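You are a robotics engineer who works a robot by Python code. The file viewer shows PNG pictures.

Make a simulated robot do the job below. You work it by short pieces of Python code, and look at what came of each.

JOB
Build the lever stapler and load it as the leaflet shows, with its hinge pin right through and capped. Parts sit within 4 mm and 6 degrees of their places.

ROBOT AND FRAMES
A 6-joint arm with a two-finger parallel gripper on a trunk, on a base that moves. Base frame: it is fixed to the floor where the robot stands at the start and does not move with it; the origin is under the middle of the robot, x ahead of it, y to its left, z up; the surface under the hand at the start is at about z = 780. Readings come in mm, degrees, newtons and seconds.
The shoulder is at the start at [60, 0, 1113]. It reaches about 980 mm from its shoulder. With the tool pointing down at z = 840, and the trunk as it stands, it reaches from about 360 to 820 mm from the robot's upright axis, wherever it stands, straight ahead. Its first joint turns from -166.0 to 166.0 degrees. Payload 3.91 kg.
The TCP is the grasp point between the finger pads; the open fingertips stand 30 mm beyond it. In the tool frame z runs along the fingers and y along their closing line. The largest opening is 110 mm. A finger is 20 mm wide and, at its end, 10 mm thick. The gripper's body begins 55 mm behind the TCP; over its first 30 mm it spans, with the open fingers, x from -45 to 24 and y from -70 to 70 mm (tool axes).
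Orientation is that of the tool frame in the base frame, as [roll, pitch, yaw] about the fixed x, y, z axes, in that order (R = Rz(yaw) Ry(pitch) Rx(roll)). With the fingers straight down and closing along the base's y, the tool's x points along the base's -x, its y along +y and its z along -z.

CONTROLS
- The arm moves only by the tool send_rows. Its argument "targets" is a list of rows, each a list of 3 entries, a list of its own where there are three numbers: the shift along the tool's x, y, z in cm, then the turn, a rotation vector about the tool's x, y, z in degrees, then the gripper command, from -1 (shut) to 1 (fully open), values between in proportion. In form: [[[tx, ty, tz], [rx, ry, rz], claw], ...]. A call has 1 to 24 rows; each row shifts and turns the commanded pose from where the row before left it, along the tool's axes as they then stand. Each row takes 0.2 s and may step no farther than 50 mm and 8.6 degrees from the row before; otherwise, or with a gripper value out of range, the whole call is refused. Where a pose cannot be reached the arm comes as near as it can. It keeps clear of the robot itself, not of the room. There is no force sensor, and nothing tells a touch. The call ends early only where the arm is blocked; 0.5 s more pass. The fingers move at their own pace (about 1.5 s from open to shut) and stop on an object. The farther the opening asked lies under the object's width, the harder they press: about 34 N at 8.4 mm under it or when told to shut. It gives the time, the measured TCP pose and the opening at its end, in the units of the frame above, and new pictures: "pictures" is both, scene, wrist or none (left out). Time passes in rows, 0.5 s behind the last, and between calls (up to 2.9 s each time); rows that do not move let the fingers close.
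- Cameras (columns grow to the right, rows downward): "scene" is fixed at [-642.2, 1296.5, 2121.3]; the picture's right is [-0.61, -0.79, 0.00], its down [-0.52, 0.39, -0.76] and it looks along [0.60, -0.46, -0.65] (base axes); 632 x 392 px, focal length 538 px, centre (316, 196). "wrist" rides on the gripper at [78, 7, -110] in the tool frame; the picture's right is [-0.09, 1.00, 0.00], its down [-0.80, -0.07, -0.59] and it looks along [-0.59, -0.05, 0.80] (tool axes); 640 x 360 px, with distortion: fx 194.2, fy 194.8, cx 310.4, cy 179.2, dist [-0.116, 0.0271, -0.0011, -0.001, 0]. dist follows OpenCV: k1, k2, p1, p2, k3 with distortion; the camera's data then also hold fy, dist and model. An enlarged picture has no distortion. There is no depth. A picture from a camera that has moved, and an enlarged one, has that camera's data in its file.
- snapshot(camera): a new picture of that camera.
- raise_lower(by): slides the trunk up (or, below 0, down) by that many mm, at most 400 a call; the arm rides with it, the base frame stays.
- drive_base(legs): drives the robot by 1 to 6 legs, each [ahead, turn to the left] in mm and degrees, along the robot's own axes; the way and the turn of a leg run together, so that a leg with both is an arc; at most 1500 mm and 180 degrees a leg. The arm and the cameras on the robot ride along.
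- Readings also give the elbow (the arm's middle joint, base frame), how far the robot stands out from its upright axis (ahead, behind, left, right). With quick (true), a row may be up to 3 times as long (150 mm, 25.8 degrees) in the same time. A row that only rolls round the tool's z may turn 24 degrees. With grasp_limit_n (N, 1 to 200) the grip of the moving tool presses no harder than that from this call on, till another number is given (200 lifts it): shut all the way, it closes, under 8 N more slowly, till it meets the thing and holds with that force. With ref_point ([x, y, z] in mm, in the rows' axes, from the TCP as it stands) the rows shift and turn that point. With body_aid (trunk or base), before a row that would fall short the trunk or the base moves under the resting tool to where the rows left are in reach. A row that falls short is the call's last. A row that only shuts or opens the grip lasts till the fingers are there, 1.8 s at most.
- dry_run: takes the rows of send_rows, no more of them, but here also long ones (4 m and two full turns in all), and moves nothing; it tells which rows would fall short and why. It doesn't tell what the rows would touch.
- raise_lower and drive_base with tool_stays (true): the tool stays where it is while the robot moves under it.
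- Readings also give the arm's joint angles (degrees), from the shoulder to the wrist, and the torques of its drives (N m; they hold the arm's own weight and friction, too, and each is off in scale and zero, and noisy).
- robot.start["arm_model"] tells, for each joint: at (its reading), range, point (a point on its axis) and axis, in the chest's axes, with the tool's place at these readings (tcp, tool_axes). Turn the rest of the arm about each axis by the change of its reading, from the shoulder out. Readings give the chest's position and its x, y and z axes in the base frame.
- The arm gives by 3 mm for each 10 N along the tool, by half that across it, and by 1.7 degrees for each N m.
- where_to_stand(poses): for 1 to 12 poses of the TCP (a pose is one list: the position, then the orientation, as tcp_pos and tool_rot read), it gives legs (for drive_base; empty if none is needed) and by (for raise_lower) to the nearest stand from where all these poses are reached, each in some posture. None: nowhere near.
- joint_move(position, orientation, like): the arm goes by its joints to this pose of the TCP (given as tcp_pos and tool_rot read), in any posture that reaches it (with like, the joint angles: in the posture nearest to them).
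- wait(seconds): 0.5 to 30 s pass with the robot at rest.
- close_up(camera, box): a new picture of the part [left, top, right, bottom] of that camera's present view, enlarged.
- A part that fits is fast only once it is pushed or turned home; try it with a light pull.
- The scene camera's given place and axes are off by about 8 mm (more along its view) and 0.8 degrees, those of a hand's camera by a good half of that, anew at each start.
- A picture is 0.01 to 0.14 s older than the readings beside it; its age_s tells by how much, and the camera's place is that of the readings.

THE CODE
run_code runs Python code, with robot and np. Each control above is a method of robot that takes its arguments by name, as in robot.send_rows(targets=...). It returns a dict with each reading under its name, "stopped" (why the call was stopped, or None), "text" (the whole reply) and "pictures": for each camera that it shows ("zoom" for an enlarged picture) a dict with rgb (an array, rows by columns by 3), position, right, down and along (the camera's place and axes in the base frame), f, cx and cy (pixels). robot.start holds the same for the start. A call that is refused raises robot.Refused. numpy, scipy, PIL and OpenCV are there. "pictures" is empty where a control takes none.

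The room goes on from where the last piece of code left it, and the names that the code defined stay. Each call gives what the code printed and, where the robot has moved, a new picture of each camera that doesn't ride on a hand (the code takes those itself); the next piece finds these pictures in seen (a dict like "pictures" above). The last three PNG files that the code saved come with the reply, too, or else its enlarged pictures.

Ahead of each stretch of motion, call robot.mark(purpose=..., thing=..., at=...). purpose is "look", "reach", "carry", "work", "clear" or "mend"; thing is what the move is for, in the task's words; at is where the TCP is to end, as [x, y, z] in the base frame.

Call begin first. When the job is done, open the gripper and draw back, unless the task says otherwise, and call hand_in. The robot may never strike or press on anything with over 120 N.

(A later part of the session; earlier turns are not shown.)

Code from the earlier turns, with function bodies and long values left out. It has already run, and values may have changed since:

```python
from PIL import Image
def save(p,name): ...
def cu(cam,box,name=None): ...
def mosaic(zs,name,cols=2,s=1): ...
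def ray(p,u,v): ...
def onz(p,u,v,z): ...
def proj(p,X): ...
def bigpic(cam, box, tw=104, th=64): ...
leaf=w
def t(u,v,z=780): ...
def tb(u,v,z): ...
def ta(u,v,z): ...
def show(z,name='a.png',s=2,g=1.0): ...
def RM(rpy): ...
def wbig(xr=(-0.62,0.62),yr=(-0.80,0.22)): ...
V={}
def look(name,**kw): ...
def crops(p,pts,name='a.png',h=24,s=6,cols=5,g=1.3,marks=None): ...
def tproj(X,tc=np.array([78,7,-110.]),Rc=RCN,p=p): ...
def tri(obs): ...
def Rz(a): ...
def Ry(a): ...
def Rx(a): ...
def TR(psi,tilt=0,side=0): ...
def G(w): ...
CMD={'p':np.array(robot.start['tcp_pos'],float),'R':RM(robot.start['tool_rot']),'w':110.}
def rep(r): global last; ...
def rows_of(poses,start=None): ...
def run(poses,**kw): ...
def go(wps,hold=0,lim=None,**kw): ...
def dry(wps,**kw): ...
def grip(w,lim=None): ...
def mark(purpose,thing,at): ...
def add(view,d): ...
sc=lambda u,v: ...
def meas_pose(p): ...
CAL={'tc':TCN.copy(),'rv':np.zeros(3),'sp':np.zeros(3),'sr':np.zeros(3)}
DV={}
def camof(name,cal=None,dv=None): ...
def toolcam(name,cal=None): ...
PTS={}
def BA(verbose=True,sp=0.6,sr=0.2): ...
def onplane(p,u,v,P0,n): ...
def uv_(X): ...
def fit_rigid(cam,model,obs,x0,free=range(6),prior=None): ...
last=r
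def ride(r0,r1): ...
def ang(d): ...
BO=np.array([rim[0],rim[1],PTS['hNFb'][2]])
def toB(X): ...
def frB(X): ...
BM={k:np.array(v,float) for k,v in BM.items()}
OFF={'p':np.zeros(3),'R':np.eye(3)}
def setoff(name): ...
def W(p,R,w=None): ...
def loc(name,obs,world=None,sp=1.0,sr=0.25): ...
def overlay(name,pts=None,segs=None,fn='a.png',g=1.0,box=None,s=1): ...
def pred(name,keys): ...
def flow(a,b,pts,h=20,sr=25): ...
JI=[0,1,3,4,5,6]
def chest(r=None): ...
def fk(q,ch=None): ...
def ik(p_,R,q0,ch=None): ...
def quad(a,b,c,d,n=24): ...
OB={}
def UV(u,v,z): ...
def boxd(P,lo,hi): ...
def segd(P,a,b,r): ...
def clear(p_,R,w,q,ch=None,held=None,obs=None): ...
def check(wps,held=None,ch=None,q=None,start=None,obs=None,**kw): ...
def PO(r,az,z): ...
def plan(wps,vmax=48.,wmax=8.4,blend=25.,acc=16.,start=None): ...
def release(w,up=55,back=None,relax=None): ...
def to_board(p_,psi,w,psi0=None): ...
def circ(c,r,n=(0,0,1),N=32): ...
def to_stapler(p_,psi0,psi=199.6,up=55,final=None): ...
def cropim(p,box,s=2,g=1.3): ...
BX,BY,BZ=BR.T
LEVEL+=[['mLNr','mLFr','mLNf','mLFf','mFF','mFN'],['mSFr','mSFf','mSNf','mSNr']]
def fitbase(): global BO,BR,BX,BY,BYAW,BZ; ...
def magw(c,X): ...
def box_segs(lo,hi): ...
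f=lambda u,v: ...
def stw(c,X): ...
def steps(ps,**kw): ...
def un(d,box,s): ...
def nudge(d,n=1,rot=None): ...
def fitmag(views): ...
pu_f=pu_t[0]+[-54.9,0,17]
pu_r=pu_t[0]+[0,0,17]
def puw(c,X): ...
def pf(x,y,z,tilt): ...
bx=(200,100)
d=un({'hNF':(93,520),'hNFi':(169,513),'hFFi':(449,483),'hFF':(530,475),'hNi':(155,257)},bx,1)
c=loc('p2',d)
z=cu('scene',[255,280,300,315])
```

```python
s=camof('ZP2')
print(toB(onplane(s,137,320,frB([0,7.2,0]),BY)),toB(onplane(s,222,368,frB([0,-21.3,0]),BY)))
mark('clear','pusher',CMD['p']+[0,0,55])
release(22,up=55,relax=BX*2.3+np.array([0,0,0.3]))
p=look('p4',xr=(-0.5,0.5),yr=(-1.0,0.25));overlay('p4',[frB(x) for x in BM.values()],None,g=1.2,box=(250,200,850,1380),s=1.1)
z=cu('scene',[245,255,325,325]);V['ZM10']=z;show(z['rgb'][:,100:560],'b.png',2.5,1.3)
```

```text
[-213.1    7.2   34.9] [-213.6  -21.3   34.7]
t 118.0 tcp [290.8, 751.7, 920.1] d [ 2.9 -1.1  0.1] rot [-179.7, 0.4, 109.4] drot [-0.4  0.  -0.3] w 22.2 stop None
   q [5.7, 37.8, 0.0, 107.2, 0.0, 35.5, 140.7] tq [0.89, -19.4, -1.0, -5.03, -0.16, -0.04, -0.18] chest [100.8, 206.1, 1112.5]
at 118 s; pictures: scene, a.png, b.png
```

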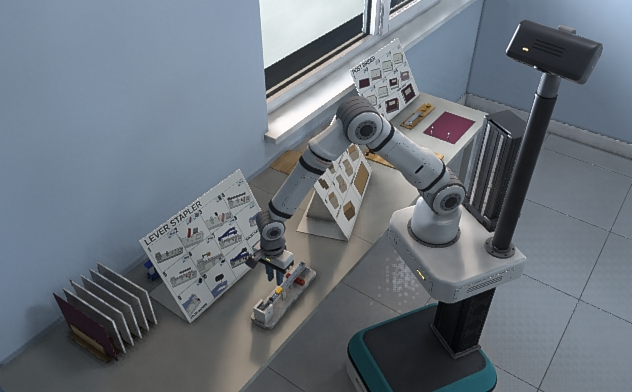

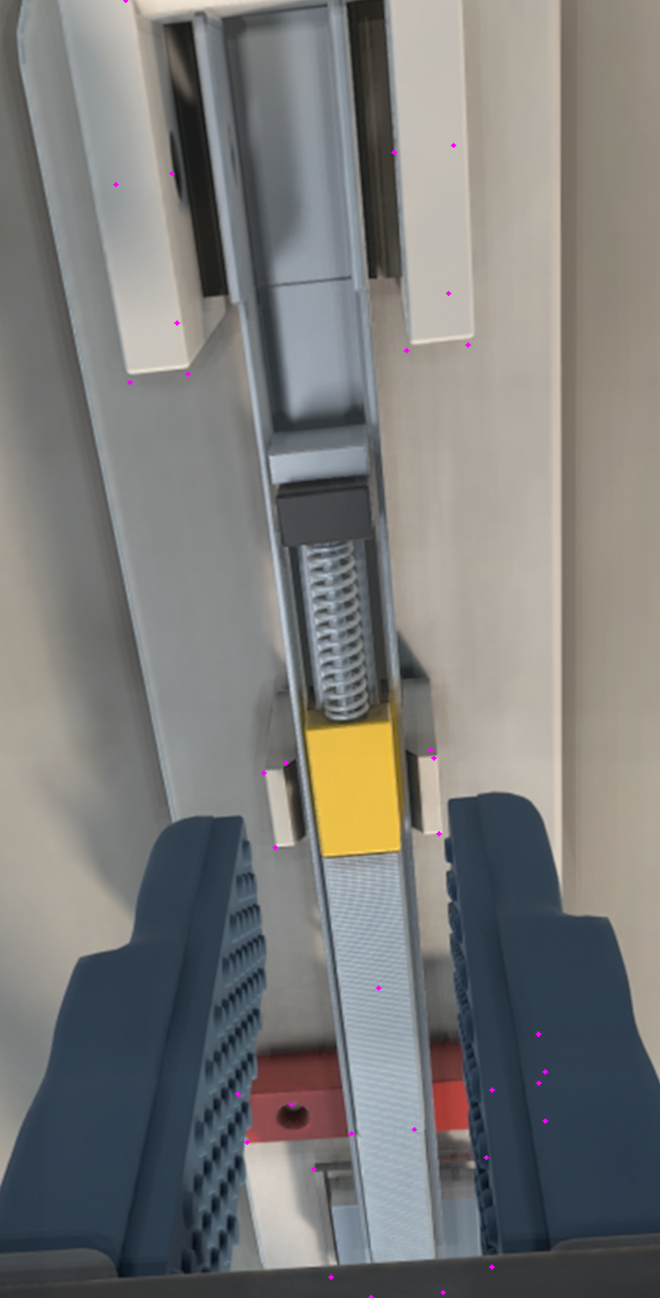

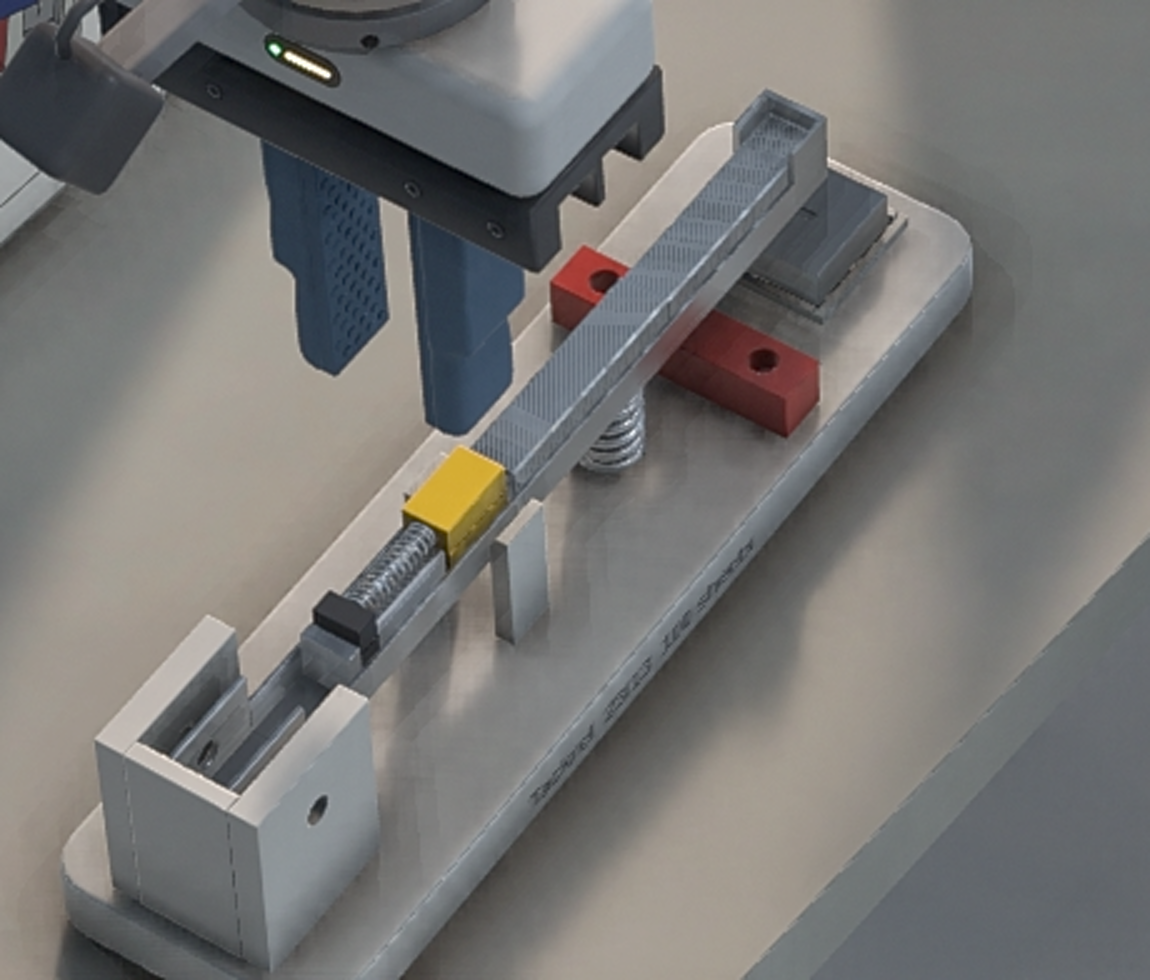

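```python
z=cu('scene',[135,252,170,288]);V['ZL']=z;show(z,'a.png',2,1.8)
Image.fromarray(np.hstack([leaf[660:1020,1010:1500],leaf[1080:1440,1010:1500]])).resize((1764,648),Image.BICUBIC).save('b.png')
cT=camof('T')
for n,(u,v) in dict(back1=(0,1480),back2=(1000,735),leafBL=(720,1408),leafBR=(1142,1030),leafback=(522,1272)).items():
    X=onz(cT,u*1.25,v*1.25,780.5);print(n,X,uv_(X))
print(uv_(chest()[0]),last['trunk travel left (down, up)'],last['robot x, y, heading'])
```

```text
back1 [ 620.5 1377.   780.5] [ 978.  1151.   780.5]
back2 [866.6 496.1 780.5] [970.2 236.4 780.5]
leafBL [ 396.  1000.6  780.5] [658.  851.6 780.5]
leafBR [508.8 599.3 780.5] [655.  434.7 780.5]
leafback [ 575.9 1053.1  780.5] [845.4 852.1 780.5]
[ 154.   170.1 1112.5] [-538.0, 72.0] [97.6, 208.4, 75.9]
at 118 s; pictures: a.png, b.png
```

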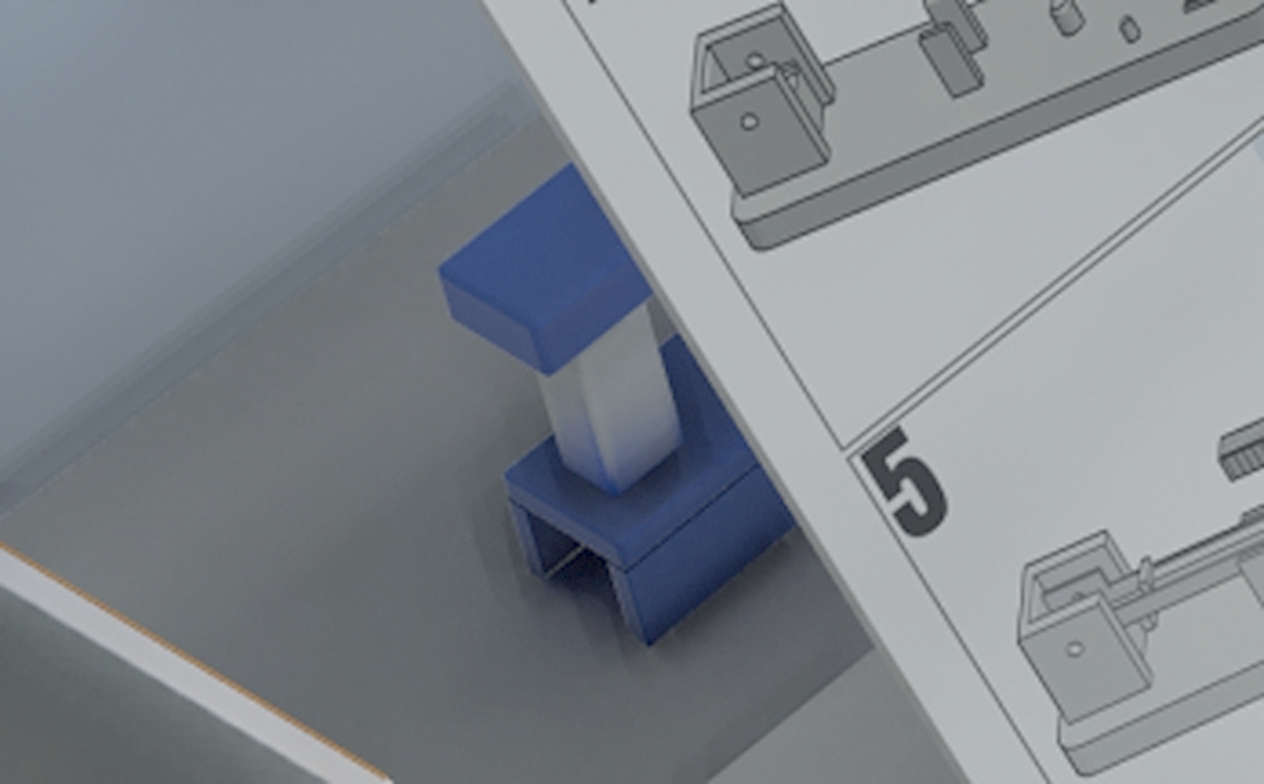

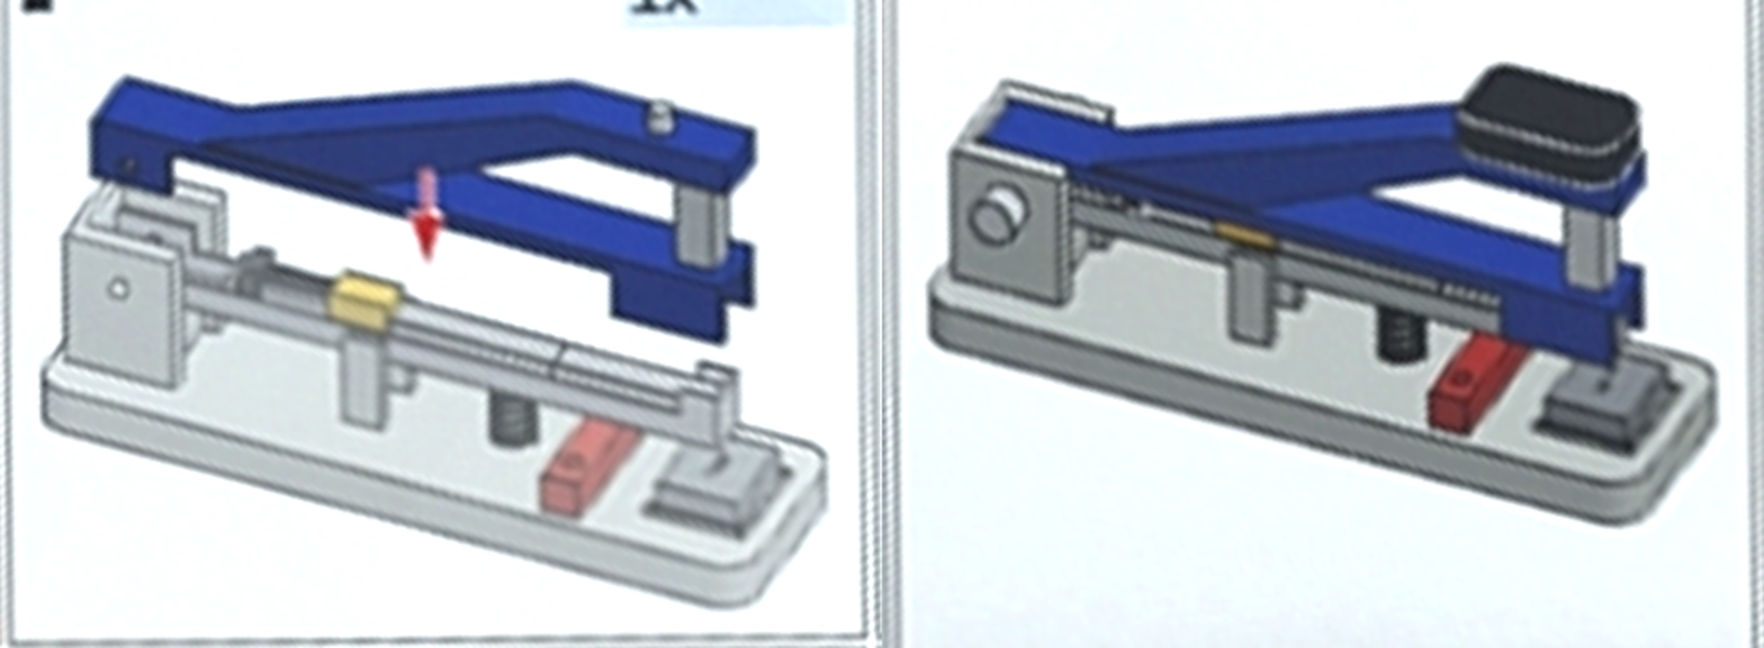

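```python
s=camof('ZL');h=lambda u,v:((u+.5)/2-.5,(v+.5)/2-.5)
A=onz(s,*h(648,645),780.5);B=onz(s,*h(795,527),780.5);C=onz(s,*h(545,580),780.5)
print(uv_(A),uv_(B),uv_(C),ang(B-A),np.linalg.norm(A-C))
e=(B-A)/np.linalg.norm(B-A);nrm=np.cross([0,0,1],e)
for n,uv in dict(low=(622,552),top=(537,318),topb=(547,376),top2=(638,240)).items(): X=onplane(s,*h(*uv),A,nrm);print(n,uv_(X),(X-A)@e)
zt=onplane(s,*h(537,318),A,nrm)[2]
print([uv_(onz(s,*h(*uv),zt)) for uv in [(439,270),(537,318),(572,163)]])
print('wall',[uv_(onz(s,*h(*uv),780.5)) for uv in [(0,520),(540,120)]],'leafplate',[uv_(onz(s,*h(*uv),782)) for uv in [(705,784),(870,652)]])
show(np.zeros((8,8,3),np.uint8),'a.png',1)
```

```text
[877.4 806.2 780.5] [877.6 777.3 780.5] [900.  806.7 780.5] -73.5912326601142 22.61605548233652
low [877.4 805.9 801.1] 0.281214730526956
top [877.4 808.2 854.3] -2.0132344733134167
topb [877.4 809.3 842.8] -3.143715782185287
top2 [877.5 789.1 854.3] 17.036476052003188
[array([896.5, 810.3, 854.3]), array([877.4, 808.2, 854.3]), array([897.4, 784.6, 854.3])]
wall [array([976.5, 847.5, 780.5]), array([975.3, 743.7, 780.5])] leafplate [array([848.3, 820. , 782. ]), array([848.1, 788.2, 782. ])]
at 118 s; pictures: a.png
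```

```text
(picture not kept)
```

```python
z=cu('scene',[235,165,335,285]);V['ZH']=z;print(z['f']/np.linalg.norm(z['position']-CMD['p']))
c=camof('p4');q=np.array(last['joint angles'])[JI];J=fk(q)[2];T_,R_=c['T'],c['R']
def capsule(a,b,r,cam):
    n=np.cross(b-a,(a+b)/2-cam['position']);n/=np.linalg.norm(n);return [np.array([a+n*r,b+n*r]),np.array([a-n*r,b-n*r])]
s=camof('ZH');ax4=(J[4]-J[3])/np.linalg.norm(J[4]-J[3])
sg=[T_+x@R_.T for x in box_segs((-24,-58,-70),(24,58,-55))]+capsule(J[4],J[3],40,s)+[circ(J[4],45,J[4]-s['position'])]+capsule(J[4],T_-R_[:,2]*120,42,s)
overlay('ZH',[J[4],J[3],c['position']],sg,s=3,g=1.4,box=(150,0,480,392))
z=cu('scene',[380,170,560,392]);V['ZC']=z
o,A=chest()
overlay('ZC',None,[o+x@A.T for x in box_segs((-170,-160,-250),(130,160,-160))],s=2.5,g=1.2,fn='b.png',box=(130,0,500,392))
```

```text
1.0901500431734965
at 118 s; pictures: a.png, b.png
```

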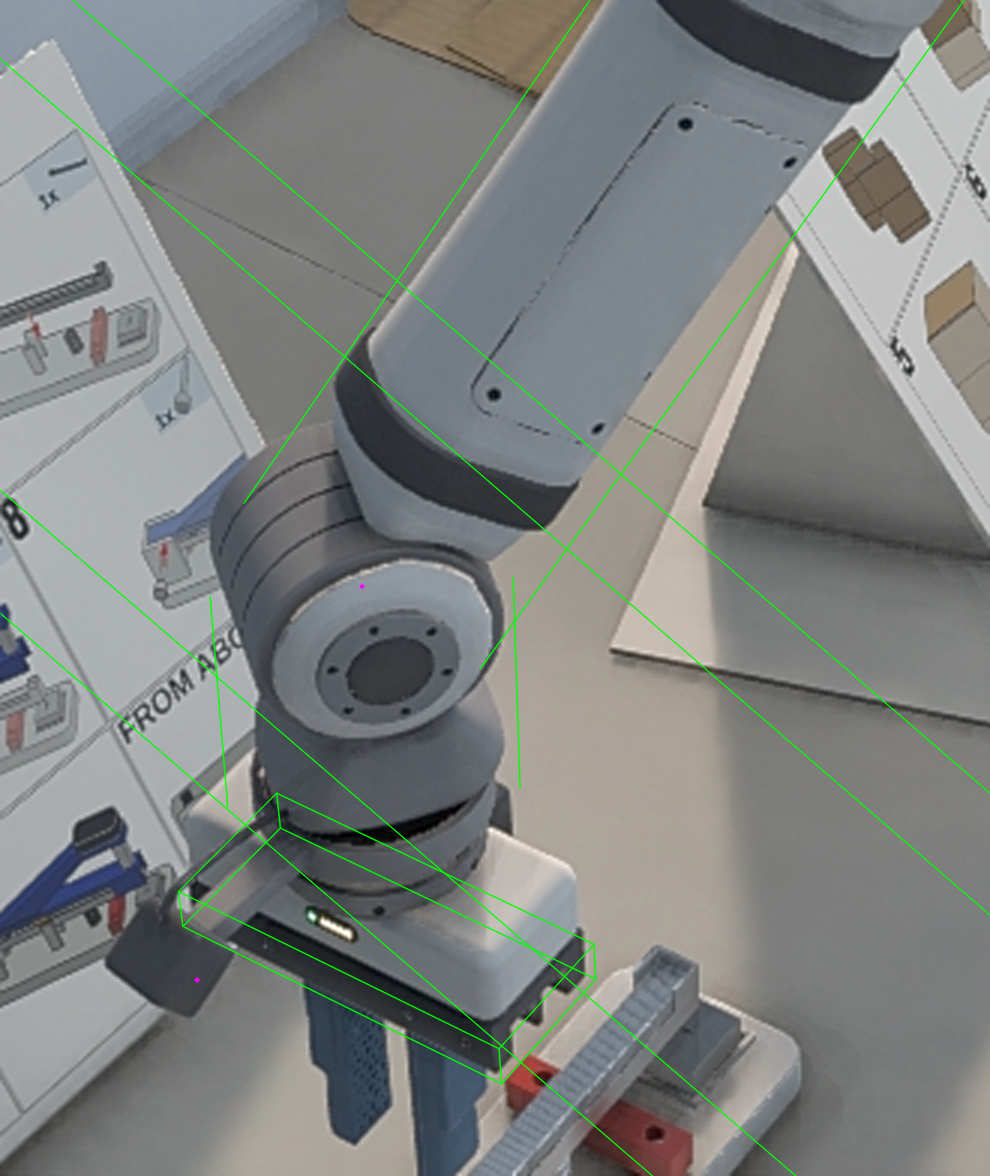

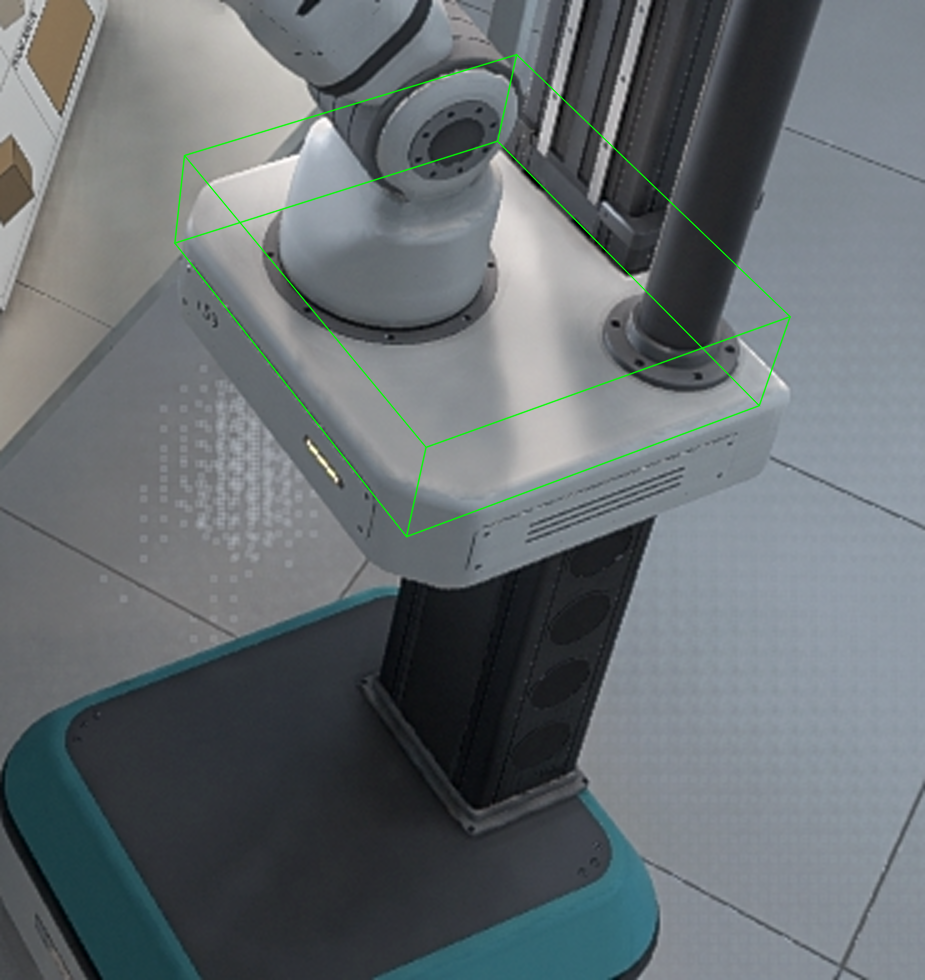

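```python
s=camof('ZC');f=lambda u,v:((u+.5)/2.5-.5+130,(v+.5)/2.5-.5)
for z_ in (930,945,953): print(z_,((onz(s,*f(381,266),z_)-o)@A))
zt=945
for n,uv in dict(FR=(195,190),FL=(440,505),RL=(788,388)).items(): print(n,(onz(s,*f(*uv),zt)-o)@A)
X=onz(s,*f(440,505),zt);print('bottom',onplane(s,*f(440,588),X,np.array([*(s['position']-X)[:2],0])))
# obstacles: prop, wall
OB['leaf']=np.vstack([OB['leaf'],quad(UV(812,853,781),UV(808,433,781),UV(804,433,1046),UV(812,853,1046),40)])
OB['wall']=quad(UV(975,950,781),UV(971,350,781),UV(971,350,1500),UV(975,950,1500),60)
def clear(p_,R,w,q,ch=None,held=None,obs=None):
    out={};J=fk(q,ch)[2];o,A=ch or chest()
    for nm,P in (obs or OB).items():
        L_=(P-p_)@R
        d={'fing':min(boxd(L_,[-10,w/2,-55],[10,w/2+17,30]),boxd(L_,[-10,-w/2-17,-55],[10,-w/2,30])),'body':min(boxd(L_,[-26,-58,-115],[26,58,-55]),boxd(L_,[-47,-20,-115],[-20,20,-55])),'cam':boxd(L_,[30,-15,-150],[112,30,-92]),
           'wrist':min(segd(L_,np.array([0,0,-140.]),np.array([0,0,-205.]),42),segd(L_,np.array([0,0,-205.]),np.array([0,0,-206.]),52)),'fore':segd(P,J[4],J[3],42),'fore2':segd(P,J[3],J[2],58),'upper':segd(P,J[2],J[1],62),
           'chest':boxd((P-o)@A,[-180,-150,-275],[130,215,-160])}
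        if held is not None: d['held']=boxd(L_,*held)
        for k,v in d.items(): out[nm+'-'+k]=v
    return out
for s_ in (250,300,350,400):
    ch=(o+A[:,0]*s_+[0,0,70],A)
    for zt in (850,865):
        q_,e=ik(UV(888.5,712,zt),TR(-73.9),np.array([30,50,80,0,50,110.]),ch)
        cl=clear(UV(888.5,712,zt),TR(-73.9),40,q_,ch);print(s_,uv_(ch[0])[:2],zt,q_,round(e),[(k,round(v)) for k,v in sorted(cl.items(),key=lambda x:x[1])[:6]])
show(np.zeros((8,8,3),np.uint8),'a.png',1)
```

```text
930 [  45.7  -16.4 -182.5]
945 [  56.3   -3.9 -167.5]
953 [  62.     2.8 -159.5]
FR [ 137.4 -129.2 -167.5]
FL [ 145.1  200.8 -167.5]
RL [-129.4  209.1 -167.5]
bottom [-68.7 389.3 866.2]
250 [279.7 386.2] 850 [ 34.5  64.8  76.2   0.   39.  115.3] 0 [('leaf-body', 20), ('wall-body', 27), ('leaf-fore', 27), ('leaf-wrist', 28), ('wall-wrist', 33), ('leaf-fing', 39)]
250 [279.7 386.2] 865 [ 34.5  63.1  76.9   0.   39.9 115.3] 0 [('leaf-body', 20), ('wall-body', 27), ('leaf-wrist', 31), ('wall-wrist', 33), ('leaf-fore', 36), ('leaf-fing', 41)]
300 [304.9 429.4] 850 [ 37.2  60.7  86.5   0.   32.8 112.6] 0 [('leaf-body', 20), ('wall-body', 27), ('leaf-wrist', 28), ('leaf-fore', 31), ('wall-wrist', 33), ('leaf-fing', 39)]
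300 [304.9 429.4] 865 [ 37.2  59.   87.2   0.   33.8 112.6] 0 [('leaf-body', 20), ('wall-body', 27), ('leaf-wrist', 31), ('wall-wrist', 33), ('leaf-fore', 38), ('leaf-fing', 41)]
350 [330.  472.6] 850 [ 40.3  57.4  95.3   0.   27.3 109.5] 0 [('leaf-body', 20), ('wall-body', 27), ('leaf-wrist', 28), ('wall-wrist', 33), ('leaf-fore', 33), ('leaf-fing', 39)]
350 [330.  472.6] 865 [ 40.3  55.6  96.    0.   28.4 109.5] 0 [('leaf-body', 20), ('wall-body', 27), ('leaf-wrist', 31), ('wall-wrist', 33), ('leaf-fore', 40), ('leaf-fing', 41)]
400 [355.1 515.8] 850 [ 43.8  54.7 103.    0.   22.3 106. ] 0 [('leaf-body', 20), ('wall-body', 27), ('leaf-wrist', 28), ('wall-wrist', 33), ('leaf-fore', 35), ('leaf-fing', 39)]
400 [355.1 515.8] 865 [ 43.8  52.8 103.7   0.   23.5 106. ] 0 [('leaf-body', 20), ('wall-body', 27), ('leaf-wrist', 31), ('wall-wrist', 33), ('leaf-fore', 40), ('leaf-fing', 41)]
at 118 s; pictures: a.png
```

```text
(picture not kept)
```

```python
OFF['p']=np.zeros(3);OFF['R']=np.eye(3)
mark('reach','lever',UV(888.5,712,855))
r0=last;r=robot.raise_lower(by=70);ride(r0,r);rep(r)
pre=UV(835,712,1140)-chest()[1][:,0]*250
wp=[(0.5*(CMD['p']+pre)+[0,0,40],None,44),(pre,TR(-73.9),44)];check(wp);go(wp)
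r0=last;r=robot.drive_base(legs=[[250,0]]);ride(r0,r);rep(r);print(r['text']);print(uv_(np.array(r['tcp_pos'])))
p=look('l0',xr=(-0.6,0.7),yr=(-0.9,0.25));overlay('l0',[UV(888.5,807,854),UV(888.5,575,801),UV(808,700,1045),UV(808,800,1045),UV(975,700,781)],g=1.6)
```

```text
t 119.4 tcp [291.1, 752.1, 989.7] d [ 3.5 -2.2 -0.1] rot [-179.7, 0.4, 109.4] drot [-0.4  0.  -0.3] w 22.2 stop None
   q [5.7, 37.8, 0.0, 107.1, 0.1, 35.5, 140.6] tq [0.1, -19.08, -0.85, -5.19, -0.02, 0.14, -0.16] chest [100.5, 207.6, 1182.3]
9 rows; min clear [('leaf-fing', 84, 8), ('leaf-body', 152, 7), ('cart-chest', 178, 0), ('cart-fing', 183, 8)] 
  qend [ 32.4  33.3  86.4   0.   60.3 117.4] maxdq [4.2 2.4 4.3 0.  4.2 3.7] q5min 36.0
t 121.7 tcp [543.2, 669.7, 1141.3] d [-0.8 -3.5  1.2] rot [179.9, 0.0, 105.9] drot [ 0.  -0.1 -0.2] w 44.2 stop None
   q [32.5, 32.9, 0.0, 87.0, -0.2, 60.1, 117.5] tq [1.0, -18.92, -0.76, -7.42, -0.16, 0.0, -0.09] chest [100.4, 207.4, 1182.3]
t 124.0 tcp [608.2, 905.4, 1141.7] d [-0.8 -2.6  1.6] rot [179.9, 0.3, 105.3] drot [-0.3 -0.2 -0.1] w 44.2 stop None
   q [32.4, 32.8, 0.0, 87.1, -0.3, 60.1, 117.6] tq [0.66, -19.38, -0.98, -7.63, 0.09, -0.11, -0.2] chest [160.1, 447.4, 1181.9]
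t: 124.0
tcp_pos: [608.2, 905.4, 1141.7]
tool_rot: [179.9, 0.3, 105.3]
gripper_width: 44.2
joint angles: [32.4, 32.8, 0.0, 87.1, -0.3, 60.1, 117.6]
joint torques: [0.66, -19.38, -0.98, -7.63, 0.09, -0.11, -0.2]
elbow: [358.2, 673.5, 1498.4]
trunk travel left (down, up): [-608.0, 2.0]
robot x, y, heading: [159.7, 448.0, 75.3]
stands out: [652.0, 260.0, 266.0, 376.0]
chest position: [160.1, 447.4, 1181.9]
chest axes: [[0.2545, 0.9671, 0.0007], [-0.9671, 0.2545, 0.0], [-0.0002, -0.0007, 1.0]]
[ 835.4  701.2 1141.7]
at 124 s; pictures: scene, a.png
```

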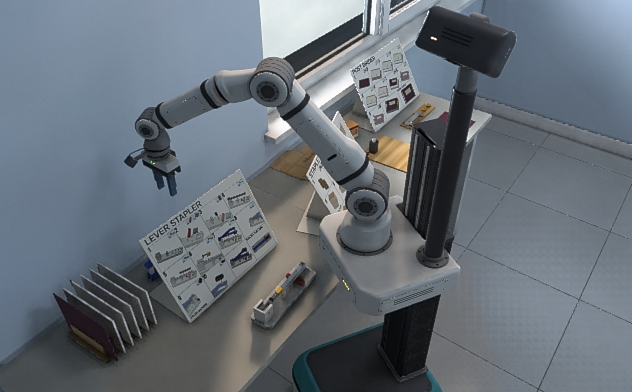

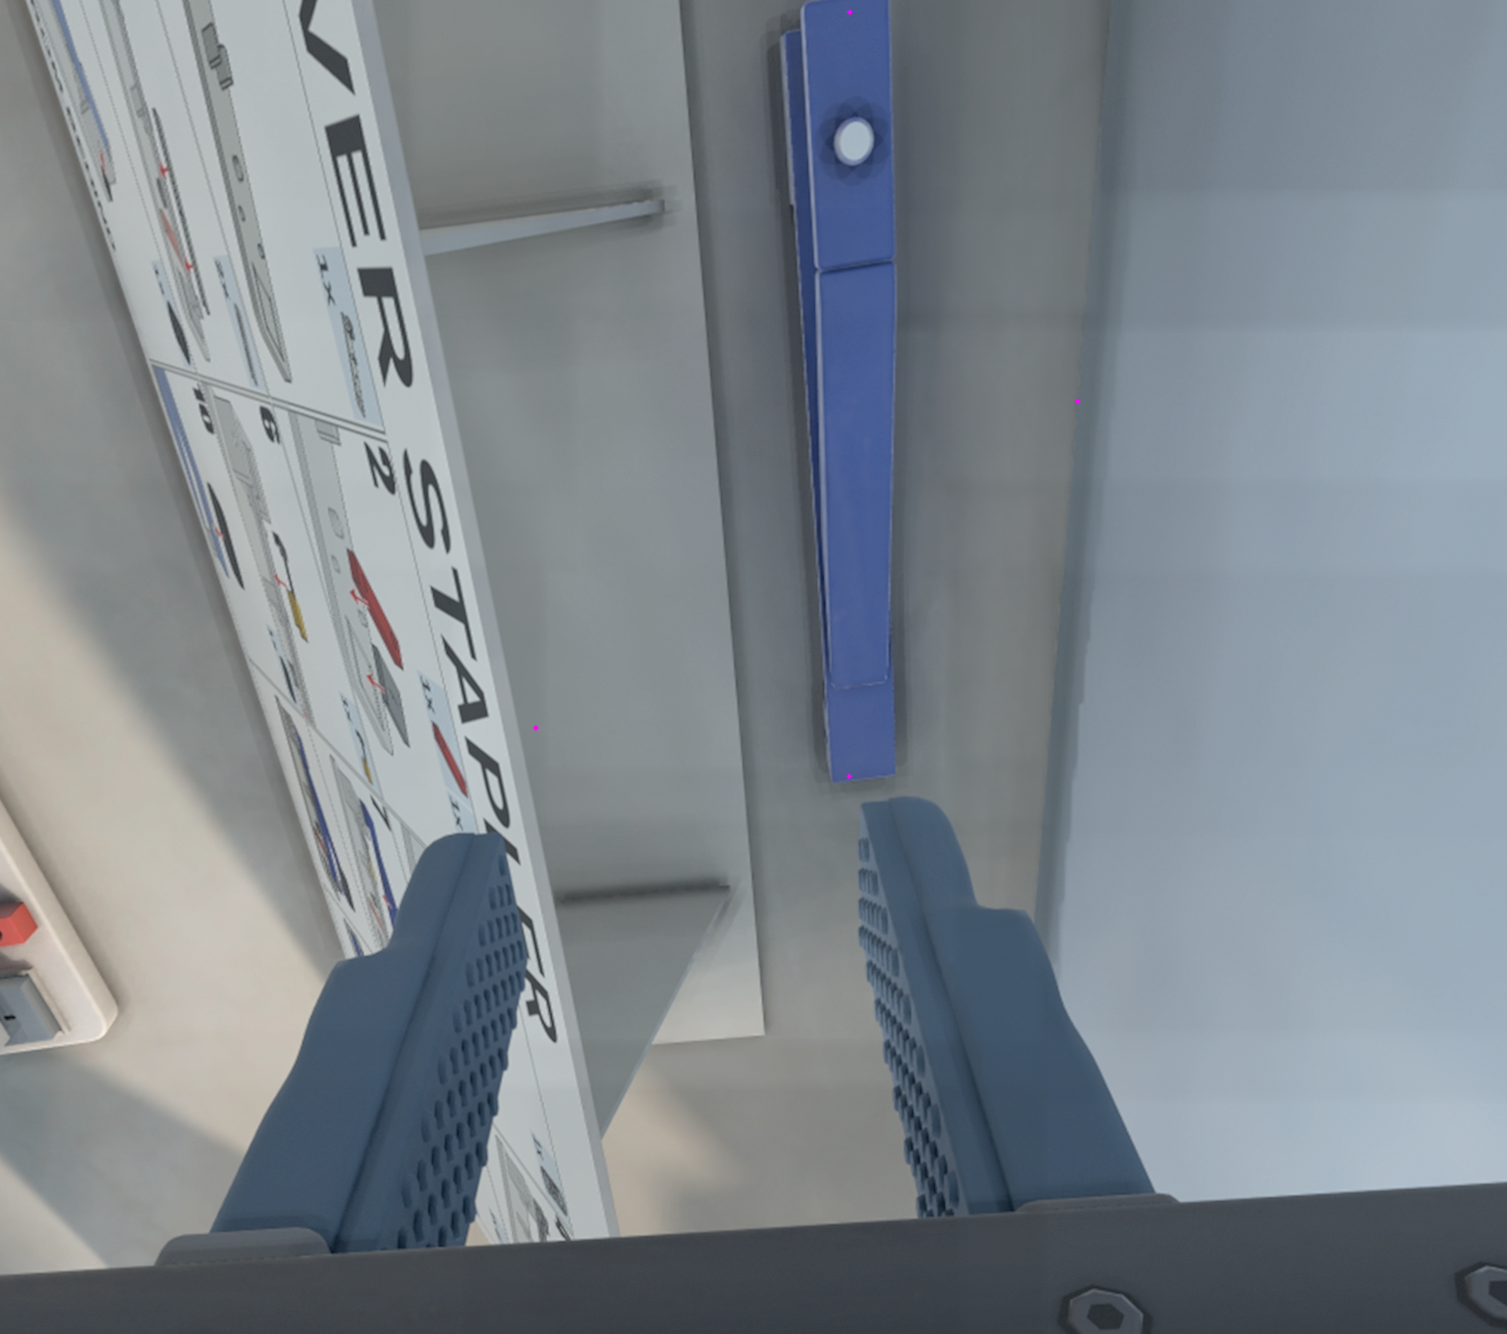

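```python
c=camof('l0')
print('leaftop',[uv_(onz(c,*uv,1045)) for uv in [(374,0),(465,450),(560,900),(615,1225)]])
print('plate',[uv_(onz(c,*uv,783)) for uv in [(680,0),(765,1035)]],'ribs',[uv_(onz(c,*uv,783)) for uv in [(663,203),(728,887)]])
print('wall',[uv_(onz(c,*uv,780.5)) for uv in [(1105,0),(1060,620),(1035,900)]])
print('rear',[uv_(onz(c,*uv,802)) for uv in [(834,783),(896,775)]],'crease',[uv_(onz(c,*uv,802)) for uv in [(833,688),(887,681)]])
print('knee',[uv_(onz(c,*uv,854.3)) for uv in [(817,270),(895,261)]],'front',uv_(onz(c,803,3,854.3)),'peg',uv_(onz(c,854,142,860)),'lowfront',uv_(onz(c,782,32,802)))
print('anvil rim',toB(onz(c,66,1037,801)))
show(np.zeros((8,8,3),np.uint8),'a.png',1)
```

```text
leaftop [array([ 805.3,  799.7, 1045. ]), array([ 805.4,  746.1, 1045. ]), array([ 806.3,  664.1, 1045. ]), array([ 804.,  572., 1045.])]
plate [array([846. , 820.3, 783. ]), array([845.4, 433.6, 783. ])] ribs [array([835. , 771.9, 783. ]), array([834.3, 518.7, 783. ])]
wall [array([973.6, 807.4, 780.5]), array([975.4, 622.8, 780.5]), array([974.5, 495.7, 780.5])]
rear [array([882.3, 572.9, 802. ]), array([907.7, 573.7, 802. ])] crease [array([883.2, 612.7, 802. ]), array([904.2, 613.3, 802. ])]
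knee [array([878.1, 752.8, 854.3]), array([900.1, 752.6, 854.3])] front [876.8 809.8 854.3] peg [888.5 780.4 860. ] lowfront [874.7 808.5 802. ]
anvil rim [17.9 16.4  2.9]
at 124 s; pictures: a.png
```

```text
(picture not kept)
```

```python
OB['leaf']=np.vstack([OB['leaf'][:36*36+144],quad(UV(806,853,1046),UV(805,433,1046),UV(800,433,1040),UV(800,853,1040),60)]+[quad(UV(660,v_,783),UV(836,v_,783),UV(790,v_,1010),UV(790,v_,1010),25) for v_ in (772,519)])
OB['wall']=quad(UV(974,950,781),UV(974,350,781),UV(974,350,1500),UV(974,950,1500),60)
lpsi=-72.2
OFF['p']=np.array([0,-1.5,1.5])
wp=[W(UV(890.5,724,1110),TR(lpsi),42),W(UV(890.5,724,905),TR(lpsi),42)];check(wp,vmax=35,acc=12,blend=15)
go(wp,vmax=35,acc=12,blend=15);print(uv_(np.array(last['tcp_pos'])))
p=look('l1',xr=(-0.6,0.6),yr=(-1.0,0.25));overlay('l1',[UV(876.8,809.8,854.3),UV(878.1,752.8,854.3),UV(900.1,752.6,854.3),UV(888.5,780.4,860),UV(883.2,612.7,802),UV(904.2,613.3,802),UV(882.3,572.9,802)],g=1.6)
```

```text
10 rows; min clear [('leaf-body', 23, 6), ('wall-body', 24, 5), ('wall-wrist', 31, 4), ('leaf-wrist', 40, 9)] 
  qend [ 32.8  60.2  75.9  -0.   44.  114.7] maxdq [0.2 4.7 5.6 0.  3.5 1.2] q5min 44.0
t 126.6 tcp [656.3, 940.1, 905.4] d [ 1.5 -4.   1.9] rot [179.9, 0.2, 107.7] drot [-0.2 -0.2 -0.1] w 41.9 stop None
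   q [33.1, 59.5, 0.0, 76.9, -0.3, 43.6, 114.5] tq [0.79, -24.44, -1.2, -5.84, -0.04, -0.09, -0.19] chest [160.6, 448.7, 1183.4]
[891.3 721.2 905.4]
at 127 s; pictures: scene, a.png
```

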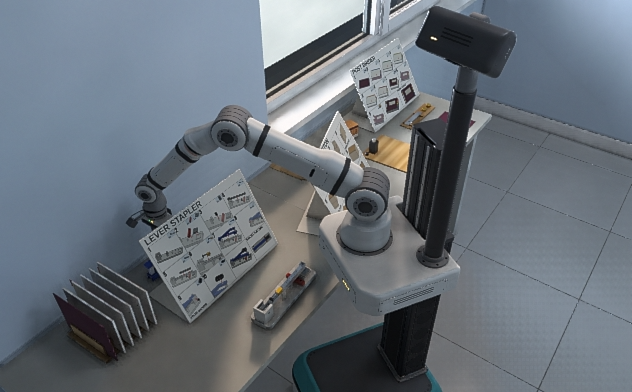

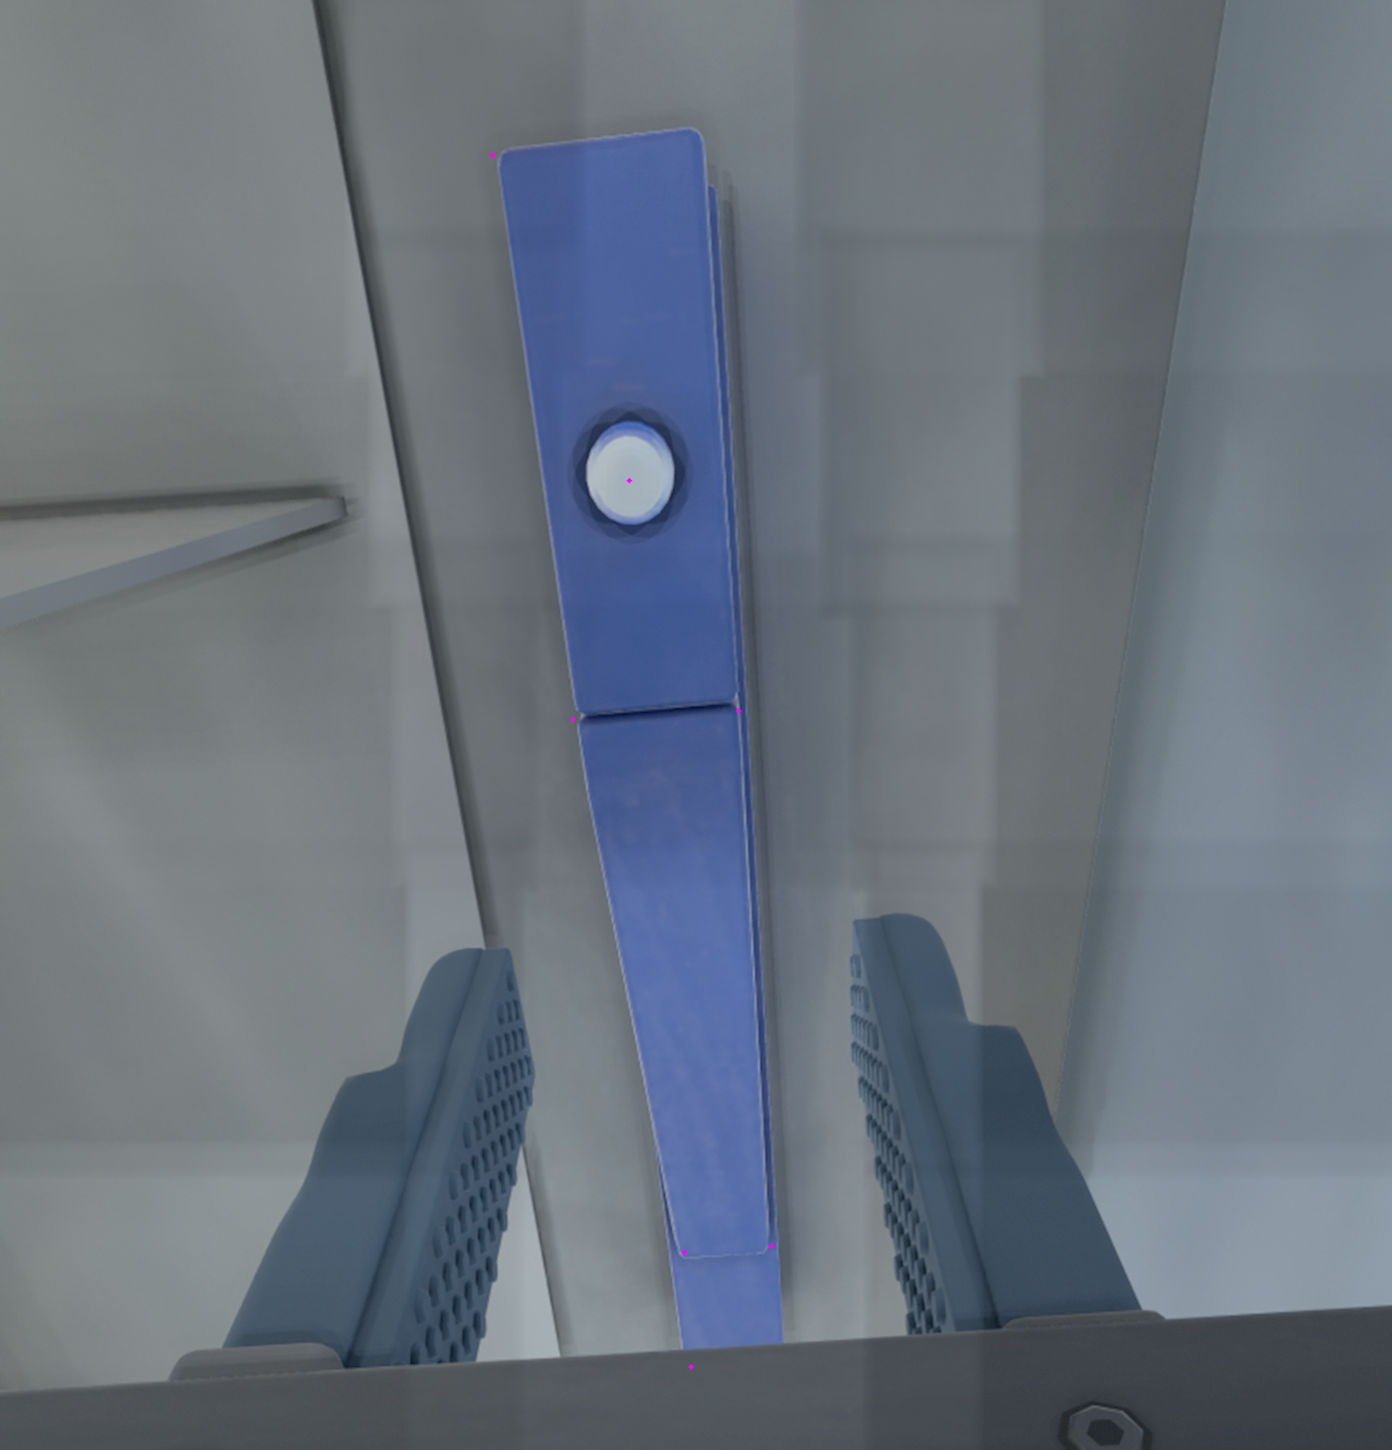

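```python
add('l1',{'LfN':(498,151),'LfF':(703,127),'LkN':(578,716),'LkF':(739,702),'Lpeg':(630,478),'LcN':(679,1259),'LcF':(769,1252),'LlF':(717,184),'rib':(345,498)})
add('l0',{'LfN':(802,2),'LkN':(817,270),'LkF':(895,261),'Lpeg':(854,142),'LcN':(833,688),'LcF':(887,681),'LrN':(834,783),'LrF':(896,775),'LlN':(782,32),'rib':(663,198),'rimFF':(66,1037)})
add('ZL',{'LfN':h(537,318),'LfF':h(439,270),'LlN':h(622,548),'LlF':h(505,470),'LbN':h(648,645)})
LEVEL+=[['LfN','LfF','LkN','LkF'],['LrN','LrF','LlN','LlF'],['LcN','LcF']]
keep=(dict(CAL),dict(PTS),dict(DV))
BA(sp=0.9);fitbase()
Lk=[n for n in PTS if n.startswith('L')]
for n in Lk: print(n,uv_(PTS[n]),end='; ')
Lr=(PTS['LrN']+PTS['LrF'])/2;Lf=(PTS['LfN']+PTS['LfF'])/2;lyaw=ang(Lf-Lr);LR=Rz(lyaw);LO=np.r_[Lr[:2],780.3]
LM={n:(PTS[n]-LO)@LR for n in Lk};print('\n',lyaw,LM)
setoff('l1')
show(np.zeros((8,8,3),np.uint8),'a.png',1)
```

```text
{'tc': array([  74.2 ,    7.92, -106.66]), 'rv': array([ 0.02, -0.  ,  0.04]), 'sp': array([ 5.46, 10.06,  6.46]), 'sr': array([-0.04, -0.47, -0.26]), 'fa': np.float64(9.664009319312777), 'fe': np.float64(1.8175972234303643)} 
sd [0.39 0.28 0.59 0.08 0.09 0.07 2.56 1.67 3.22 0.06 0.1  0.05 0.11 0.2 ]
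ZA None rms 0.59 []
ZB None rms 0.67 []
ZL None rms 1.38 [('LfN', [0.2, 3.1])]
ZM1 None rms 0.56 []
l0 [ 0.2  -0.32 -1.14  0.03 -0.14  0.11] rms 0.8 []
l1 [ 0.43 -0.37  0.3   0.01 -0.09  0.15] rms 0.51 []
m0w [ 0.19  0.12 -0.12  0.14 -0.13 -0.19] rms 0.96 [('mLNr', [-4.2, -0.1])]
m5 [ 0.16  0.69 -1.09  0.05 -0.01  0.01] rms 0.43 []
p0 [-0.95 -0.07 -0.15 -0.01  0.03  0.07] rms 0.49 []
s0 [-0.06 -0.82  0.71 -0.1  -0.06  0.06] rms 1.1 [('hoT2', [3.5, -1.9])]
s1 [-0.01 -0.65  0.05 -0.02  0.13 -0.1 ] rms 0.92 []
s12 [ 0.4  -0.08 -0.92  0.08  0.   -0.11] rms 0.65 []
s2 [ 0.38  0.96  0.3  -0.01  0.06  0.02] rms 0.54 []
s4 [ 0.27  0.04 -0.47  0.07 -0.09 -0.11] rms 0.53 []
s6 [-0.11  0.95  1.33 -0.   -0.02 -0.02] rms 0.53 []
t0 [ 0.06 -1.34  0.61 -0.09 -0.08  0.01] rms 0.96 []
t1 [-0.86 -0.57  0.42 -0.02  0.01 -0.03] rms 0.65 []
t10 [-0.49  0.06  0.44  0.1  -0.03 -0.12] rms 0.65 []
t5 [-0.54  0.29 -0.08 -0.01 -0.01  0.  ] rms 0.46 []
t8 [-0.01  0.7  -0.12  0.14  0.06  0.01] rms 0.57 []
u0 [ 0.78  0.3  -0.04  0.02 -0.02 -0.06] rms 0.54 []
u7 [-0.12 -0.11 -0.22 -0.17  0.06 -0.06] rms 0.6 []
fing [-1.17 -0.31 -2.28 -0.81  2.15 -1.74  4.26 -1.09  1.29  0.11  1.77  5.33 -1.88 -0.29  0.09 -1.52  1.72  0.12 -2.09  0.19]
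base [337.8 615.7 797.8] -70.21 rms 0.18
LfN [877.5 809.4 853.4]; LfF [898.7 810.2 853.1]; LkN [879.  752.2 853.2]; LkF [900.6 752.7 853.2]; Lpeg [888.9 780.1 861. ]; LcN [883.3 614.9 808. ]; LcF [904.4 615.7 807.9]; LlF [901.  808.3 805. ]; LrN [883.4 574.4 804.9]; LrF [908.5 575.3 804.9]; LlN [875.  808.1 804.9]; 
 108.02158158088002 {'LfN': array([235.1,  10.6,  73.1]), 'LfF': array([235.1, -10.6,  72.8]), 'LkN': array([177.9,  11. ,  72.9]), 'LkF': array([177.6, -10.6,  72.9]), 'Lpeg': array([205.4,   0.2,  80.7]), 'LcN': array([40.5, 11.3, 27.7]), 'LcF': array([40.6, -9.8, 27.6]), 'LlF': array([233.2, -12.9,  24.7]), 'LrN': array([-0. , 12.6, 24.6]), 'LrF': array([  0. , -12.6,  24.6]), 'LlN': array([233.8,  13.1,  24.6])}
off [ 1.9 -3.6  3.1] [-0.2 -0.2  0.2]
at 127 s; pictures: a.png
```

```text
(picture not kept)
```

```python
g=LO+LR@[150,0.3,74]
wp=[W(g,TR(lyaw-180))];check(wp,acc=8)
go(wp,acc=8)
grip(0,lim=200)
p=look('l2',xr=(-0.4,0.4),yr=(-1.0,0.25));overlay('l2',[PTS[n] for n in Lk],g=1.6,s=0.9)
```

```text
5 rows; min clear [('wall-body', 25, 0), ('leaf-body', 28, 4), ('leaf-wrist', 30, 4), ('leaf-fore', 30, 4)] 
  qend [ 32.6  65.8  73.8   0.4  40.4 114.5] maxdq [0.1 1.9 0.8 0.1 1.1 0. ] q5min 40.0
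t 128.0 tcp [655.1, 945.4, 853.6] d [ 2.3 -1.5  2.4] rot [179.9, 0.2, 107.7] drot [-0.3 -0.3 -0.1] w 41.9 stop None
   q [32.7, 65.3, 0.0, 74.1, -0.3, 40.6, 115.0] tq [0.77, -25.17, -1.0, -5.48, -0.03, -0.15, -0.17] chest [160.7, 448.6, 1183.4]
t 128.7 tcp [654.6, 944.9, 853.1] d [ 1.8 -2.   1.9] rot [179.9, 0.2, 107.7] drot [-0.3 -0.3 -0.1] w 21.8 stop None
   q [32.7, 65.3, 0.0, 74.2, -0.3, 40.5, 115.0] tq [0.62, -24.51, -1.01, -5.87, -0.18, 0.18, -0.21] chest [160.8, 448.8, 1183.4]
at 129 s; pictures: scene, a.png
```

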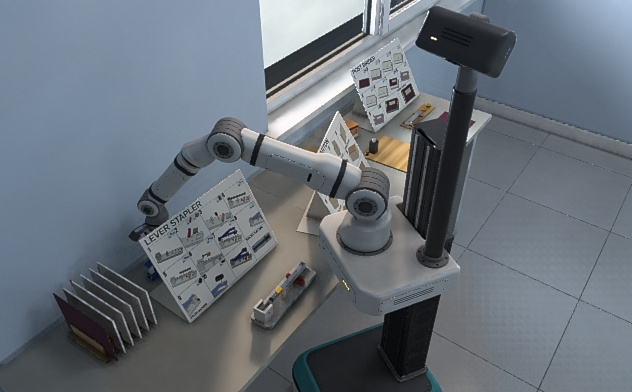

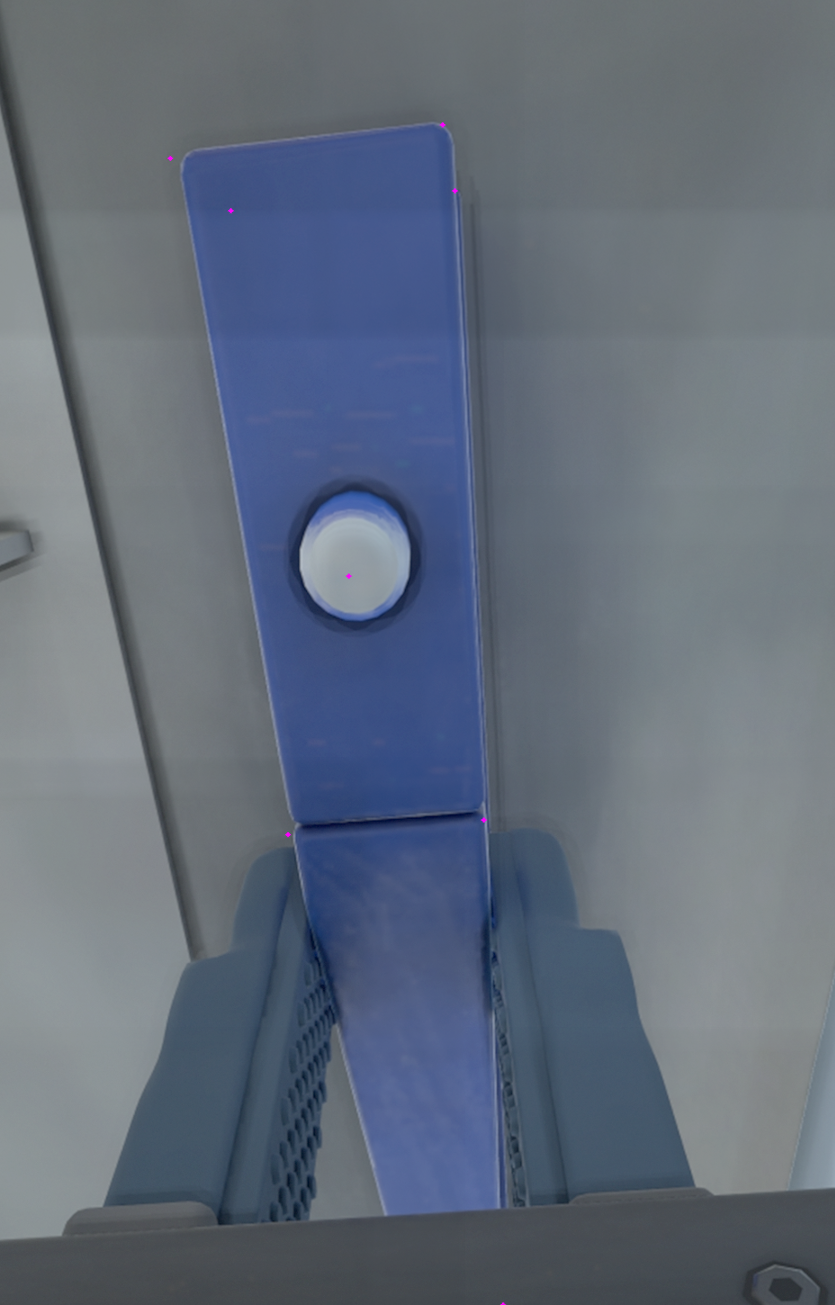

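```python
tc=toolcam('l2')
d=un({'LfN':(181,155),'LfF':(452,122),'LkN':(294,828),'LkF':(487,812),'Lpeg':(356,566)},(0,0),0.9)
lev_t=fit_rigid(tc,[LM[n]*[1,-1,-1] for n in d],list(d.values()),(np.array([-150,0,73.]),np.eye(3)),prior=[5,5,1,1,1,1])
LH=([-152,-14,-8],[87,14,75])
mark('carry','lever',frB([-78,0,99.5]))
wp=[(CMD['p']+[0,0,308],None,None)];check(wp,held=LH,vmax=40,acc=12)
go(wp,vmax=40,acc=12)
p=look('l3',xr=(-0.4,0.4),yr=(-1.0,0.25))
o_=flow('l2','l3',{k:v for k,v in d.items()},h=25,sr=30)
show(cu('scene',[120,130,230,240]),'a.png',2,1.5)
```

```text
t [-152.3    0.1   72.7] rot [ 0.5 -0.4 -0. ] res [ 1.1 -0.9 -1.7  0.2 -0.7 -1.   1.   0.4  0.5  1.3]
11 rows; min clear [('leaf-body', 21, 4), ('wall-body', 25, 0), ('leaf-held', 25, 0), ('wall-wrist', 32, 9)] 
  qend [ 32.6  40.8  70.2   0.3  69.  114.7] maxdq [0.  3.5 1.8 0.  3.9 0. ] q5min 41.0
t 131.4 tcp [652.6, 944.5, 1163.5] d [-0.2 -2.4  4.3] rot [179.9, 0.1, 107.7] drot [-0.3 -0.3 -0.1] w 22.0 stop None
   q [32.6, 40.1, 0.0, 70.6, -0.2, 69.2, 114.9] tq [0.29, -22.37, -1.47, -8.63, -0.12, 0.14, -0.07] chest [160.8, 448.8, 1183.4]
LfN -0.8 -0.7 0.92; LfF -0.2 0.0 0.94; LkN -0.7 -0.1 0.92; LkF 0.0 0.4 0.67; Lpeg -2.1 -6.7 0.91;
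at 131 s; pictures: scene, a.png
```

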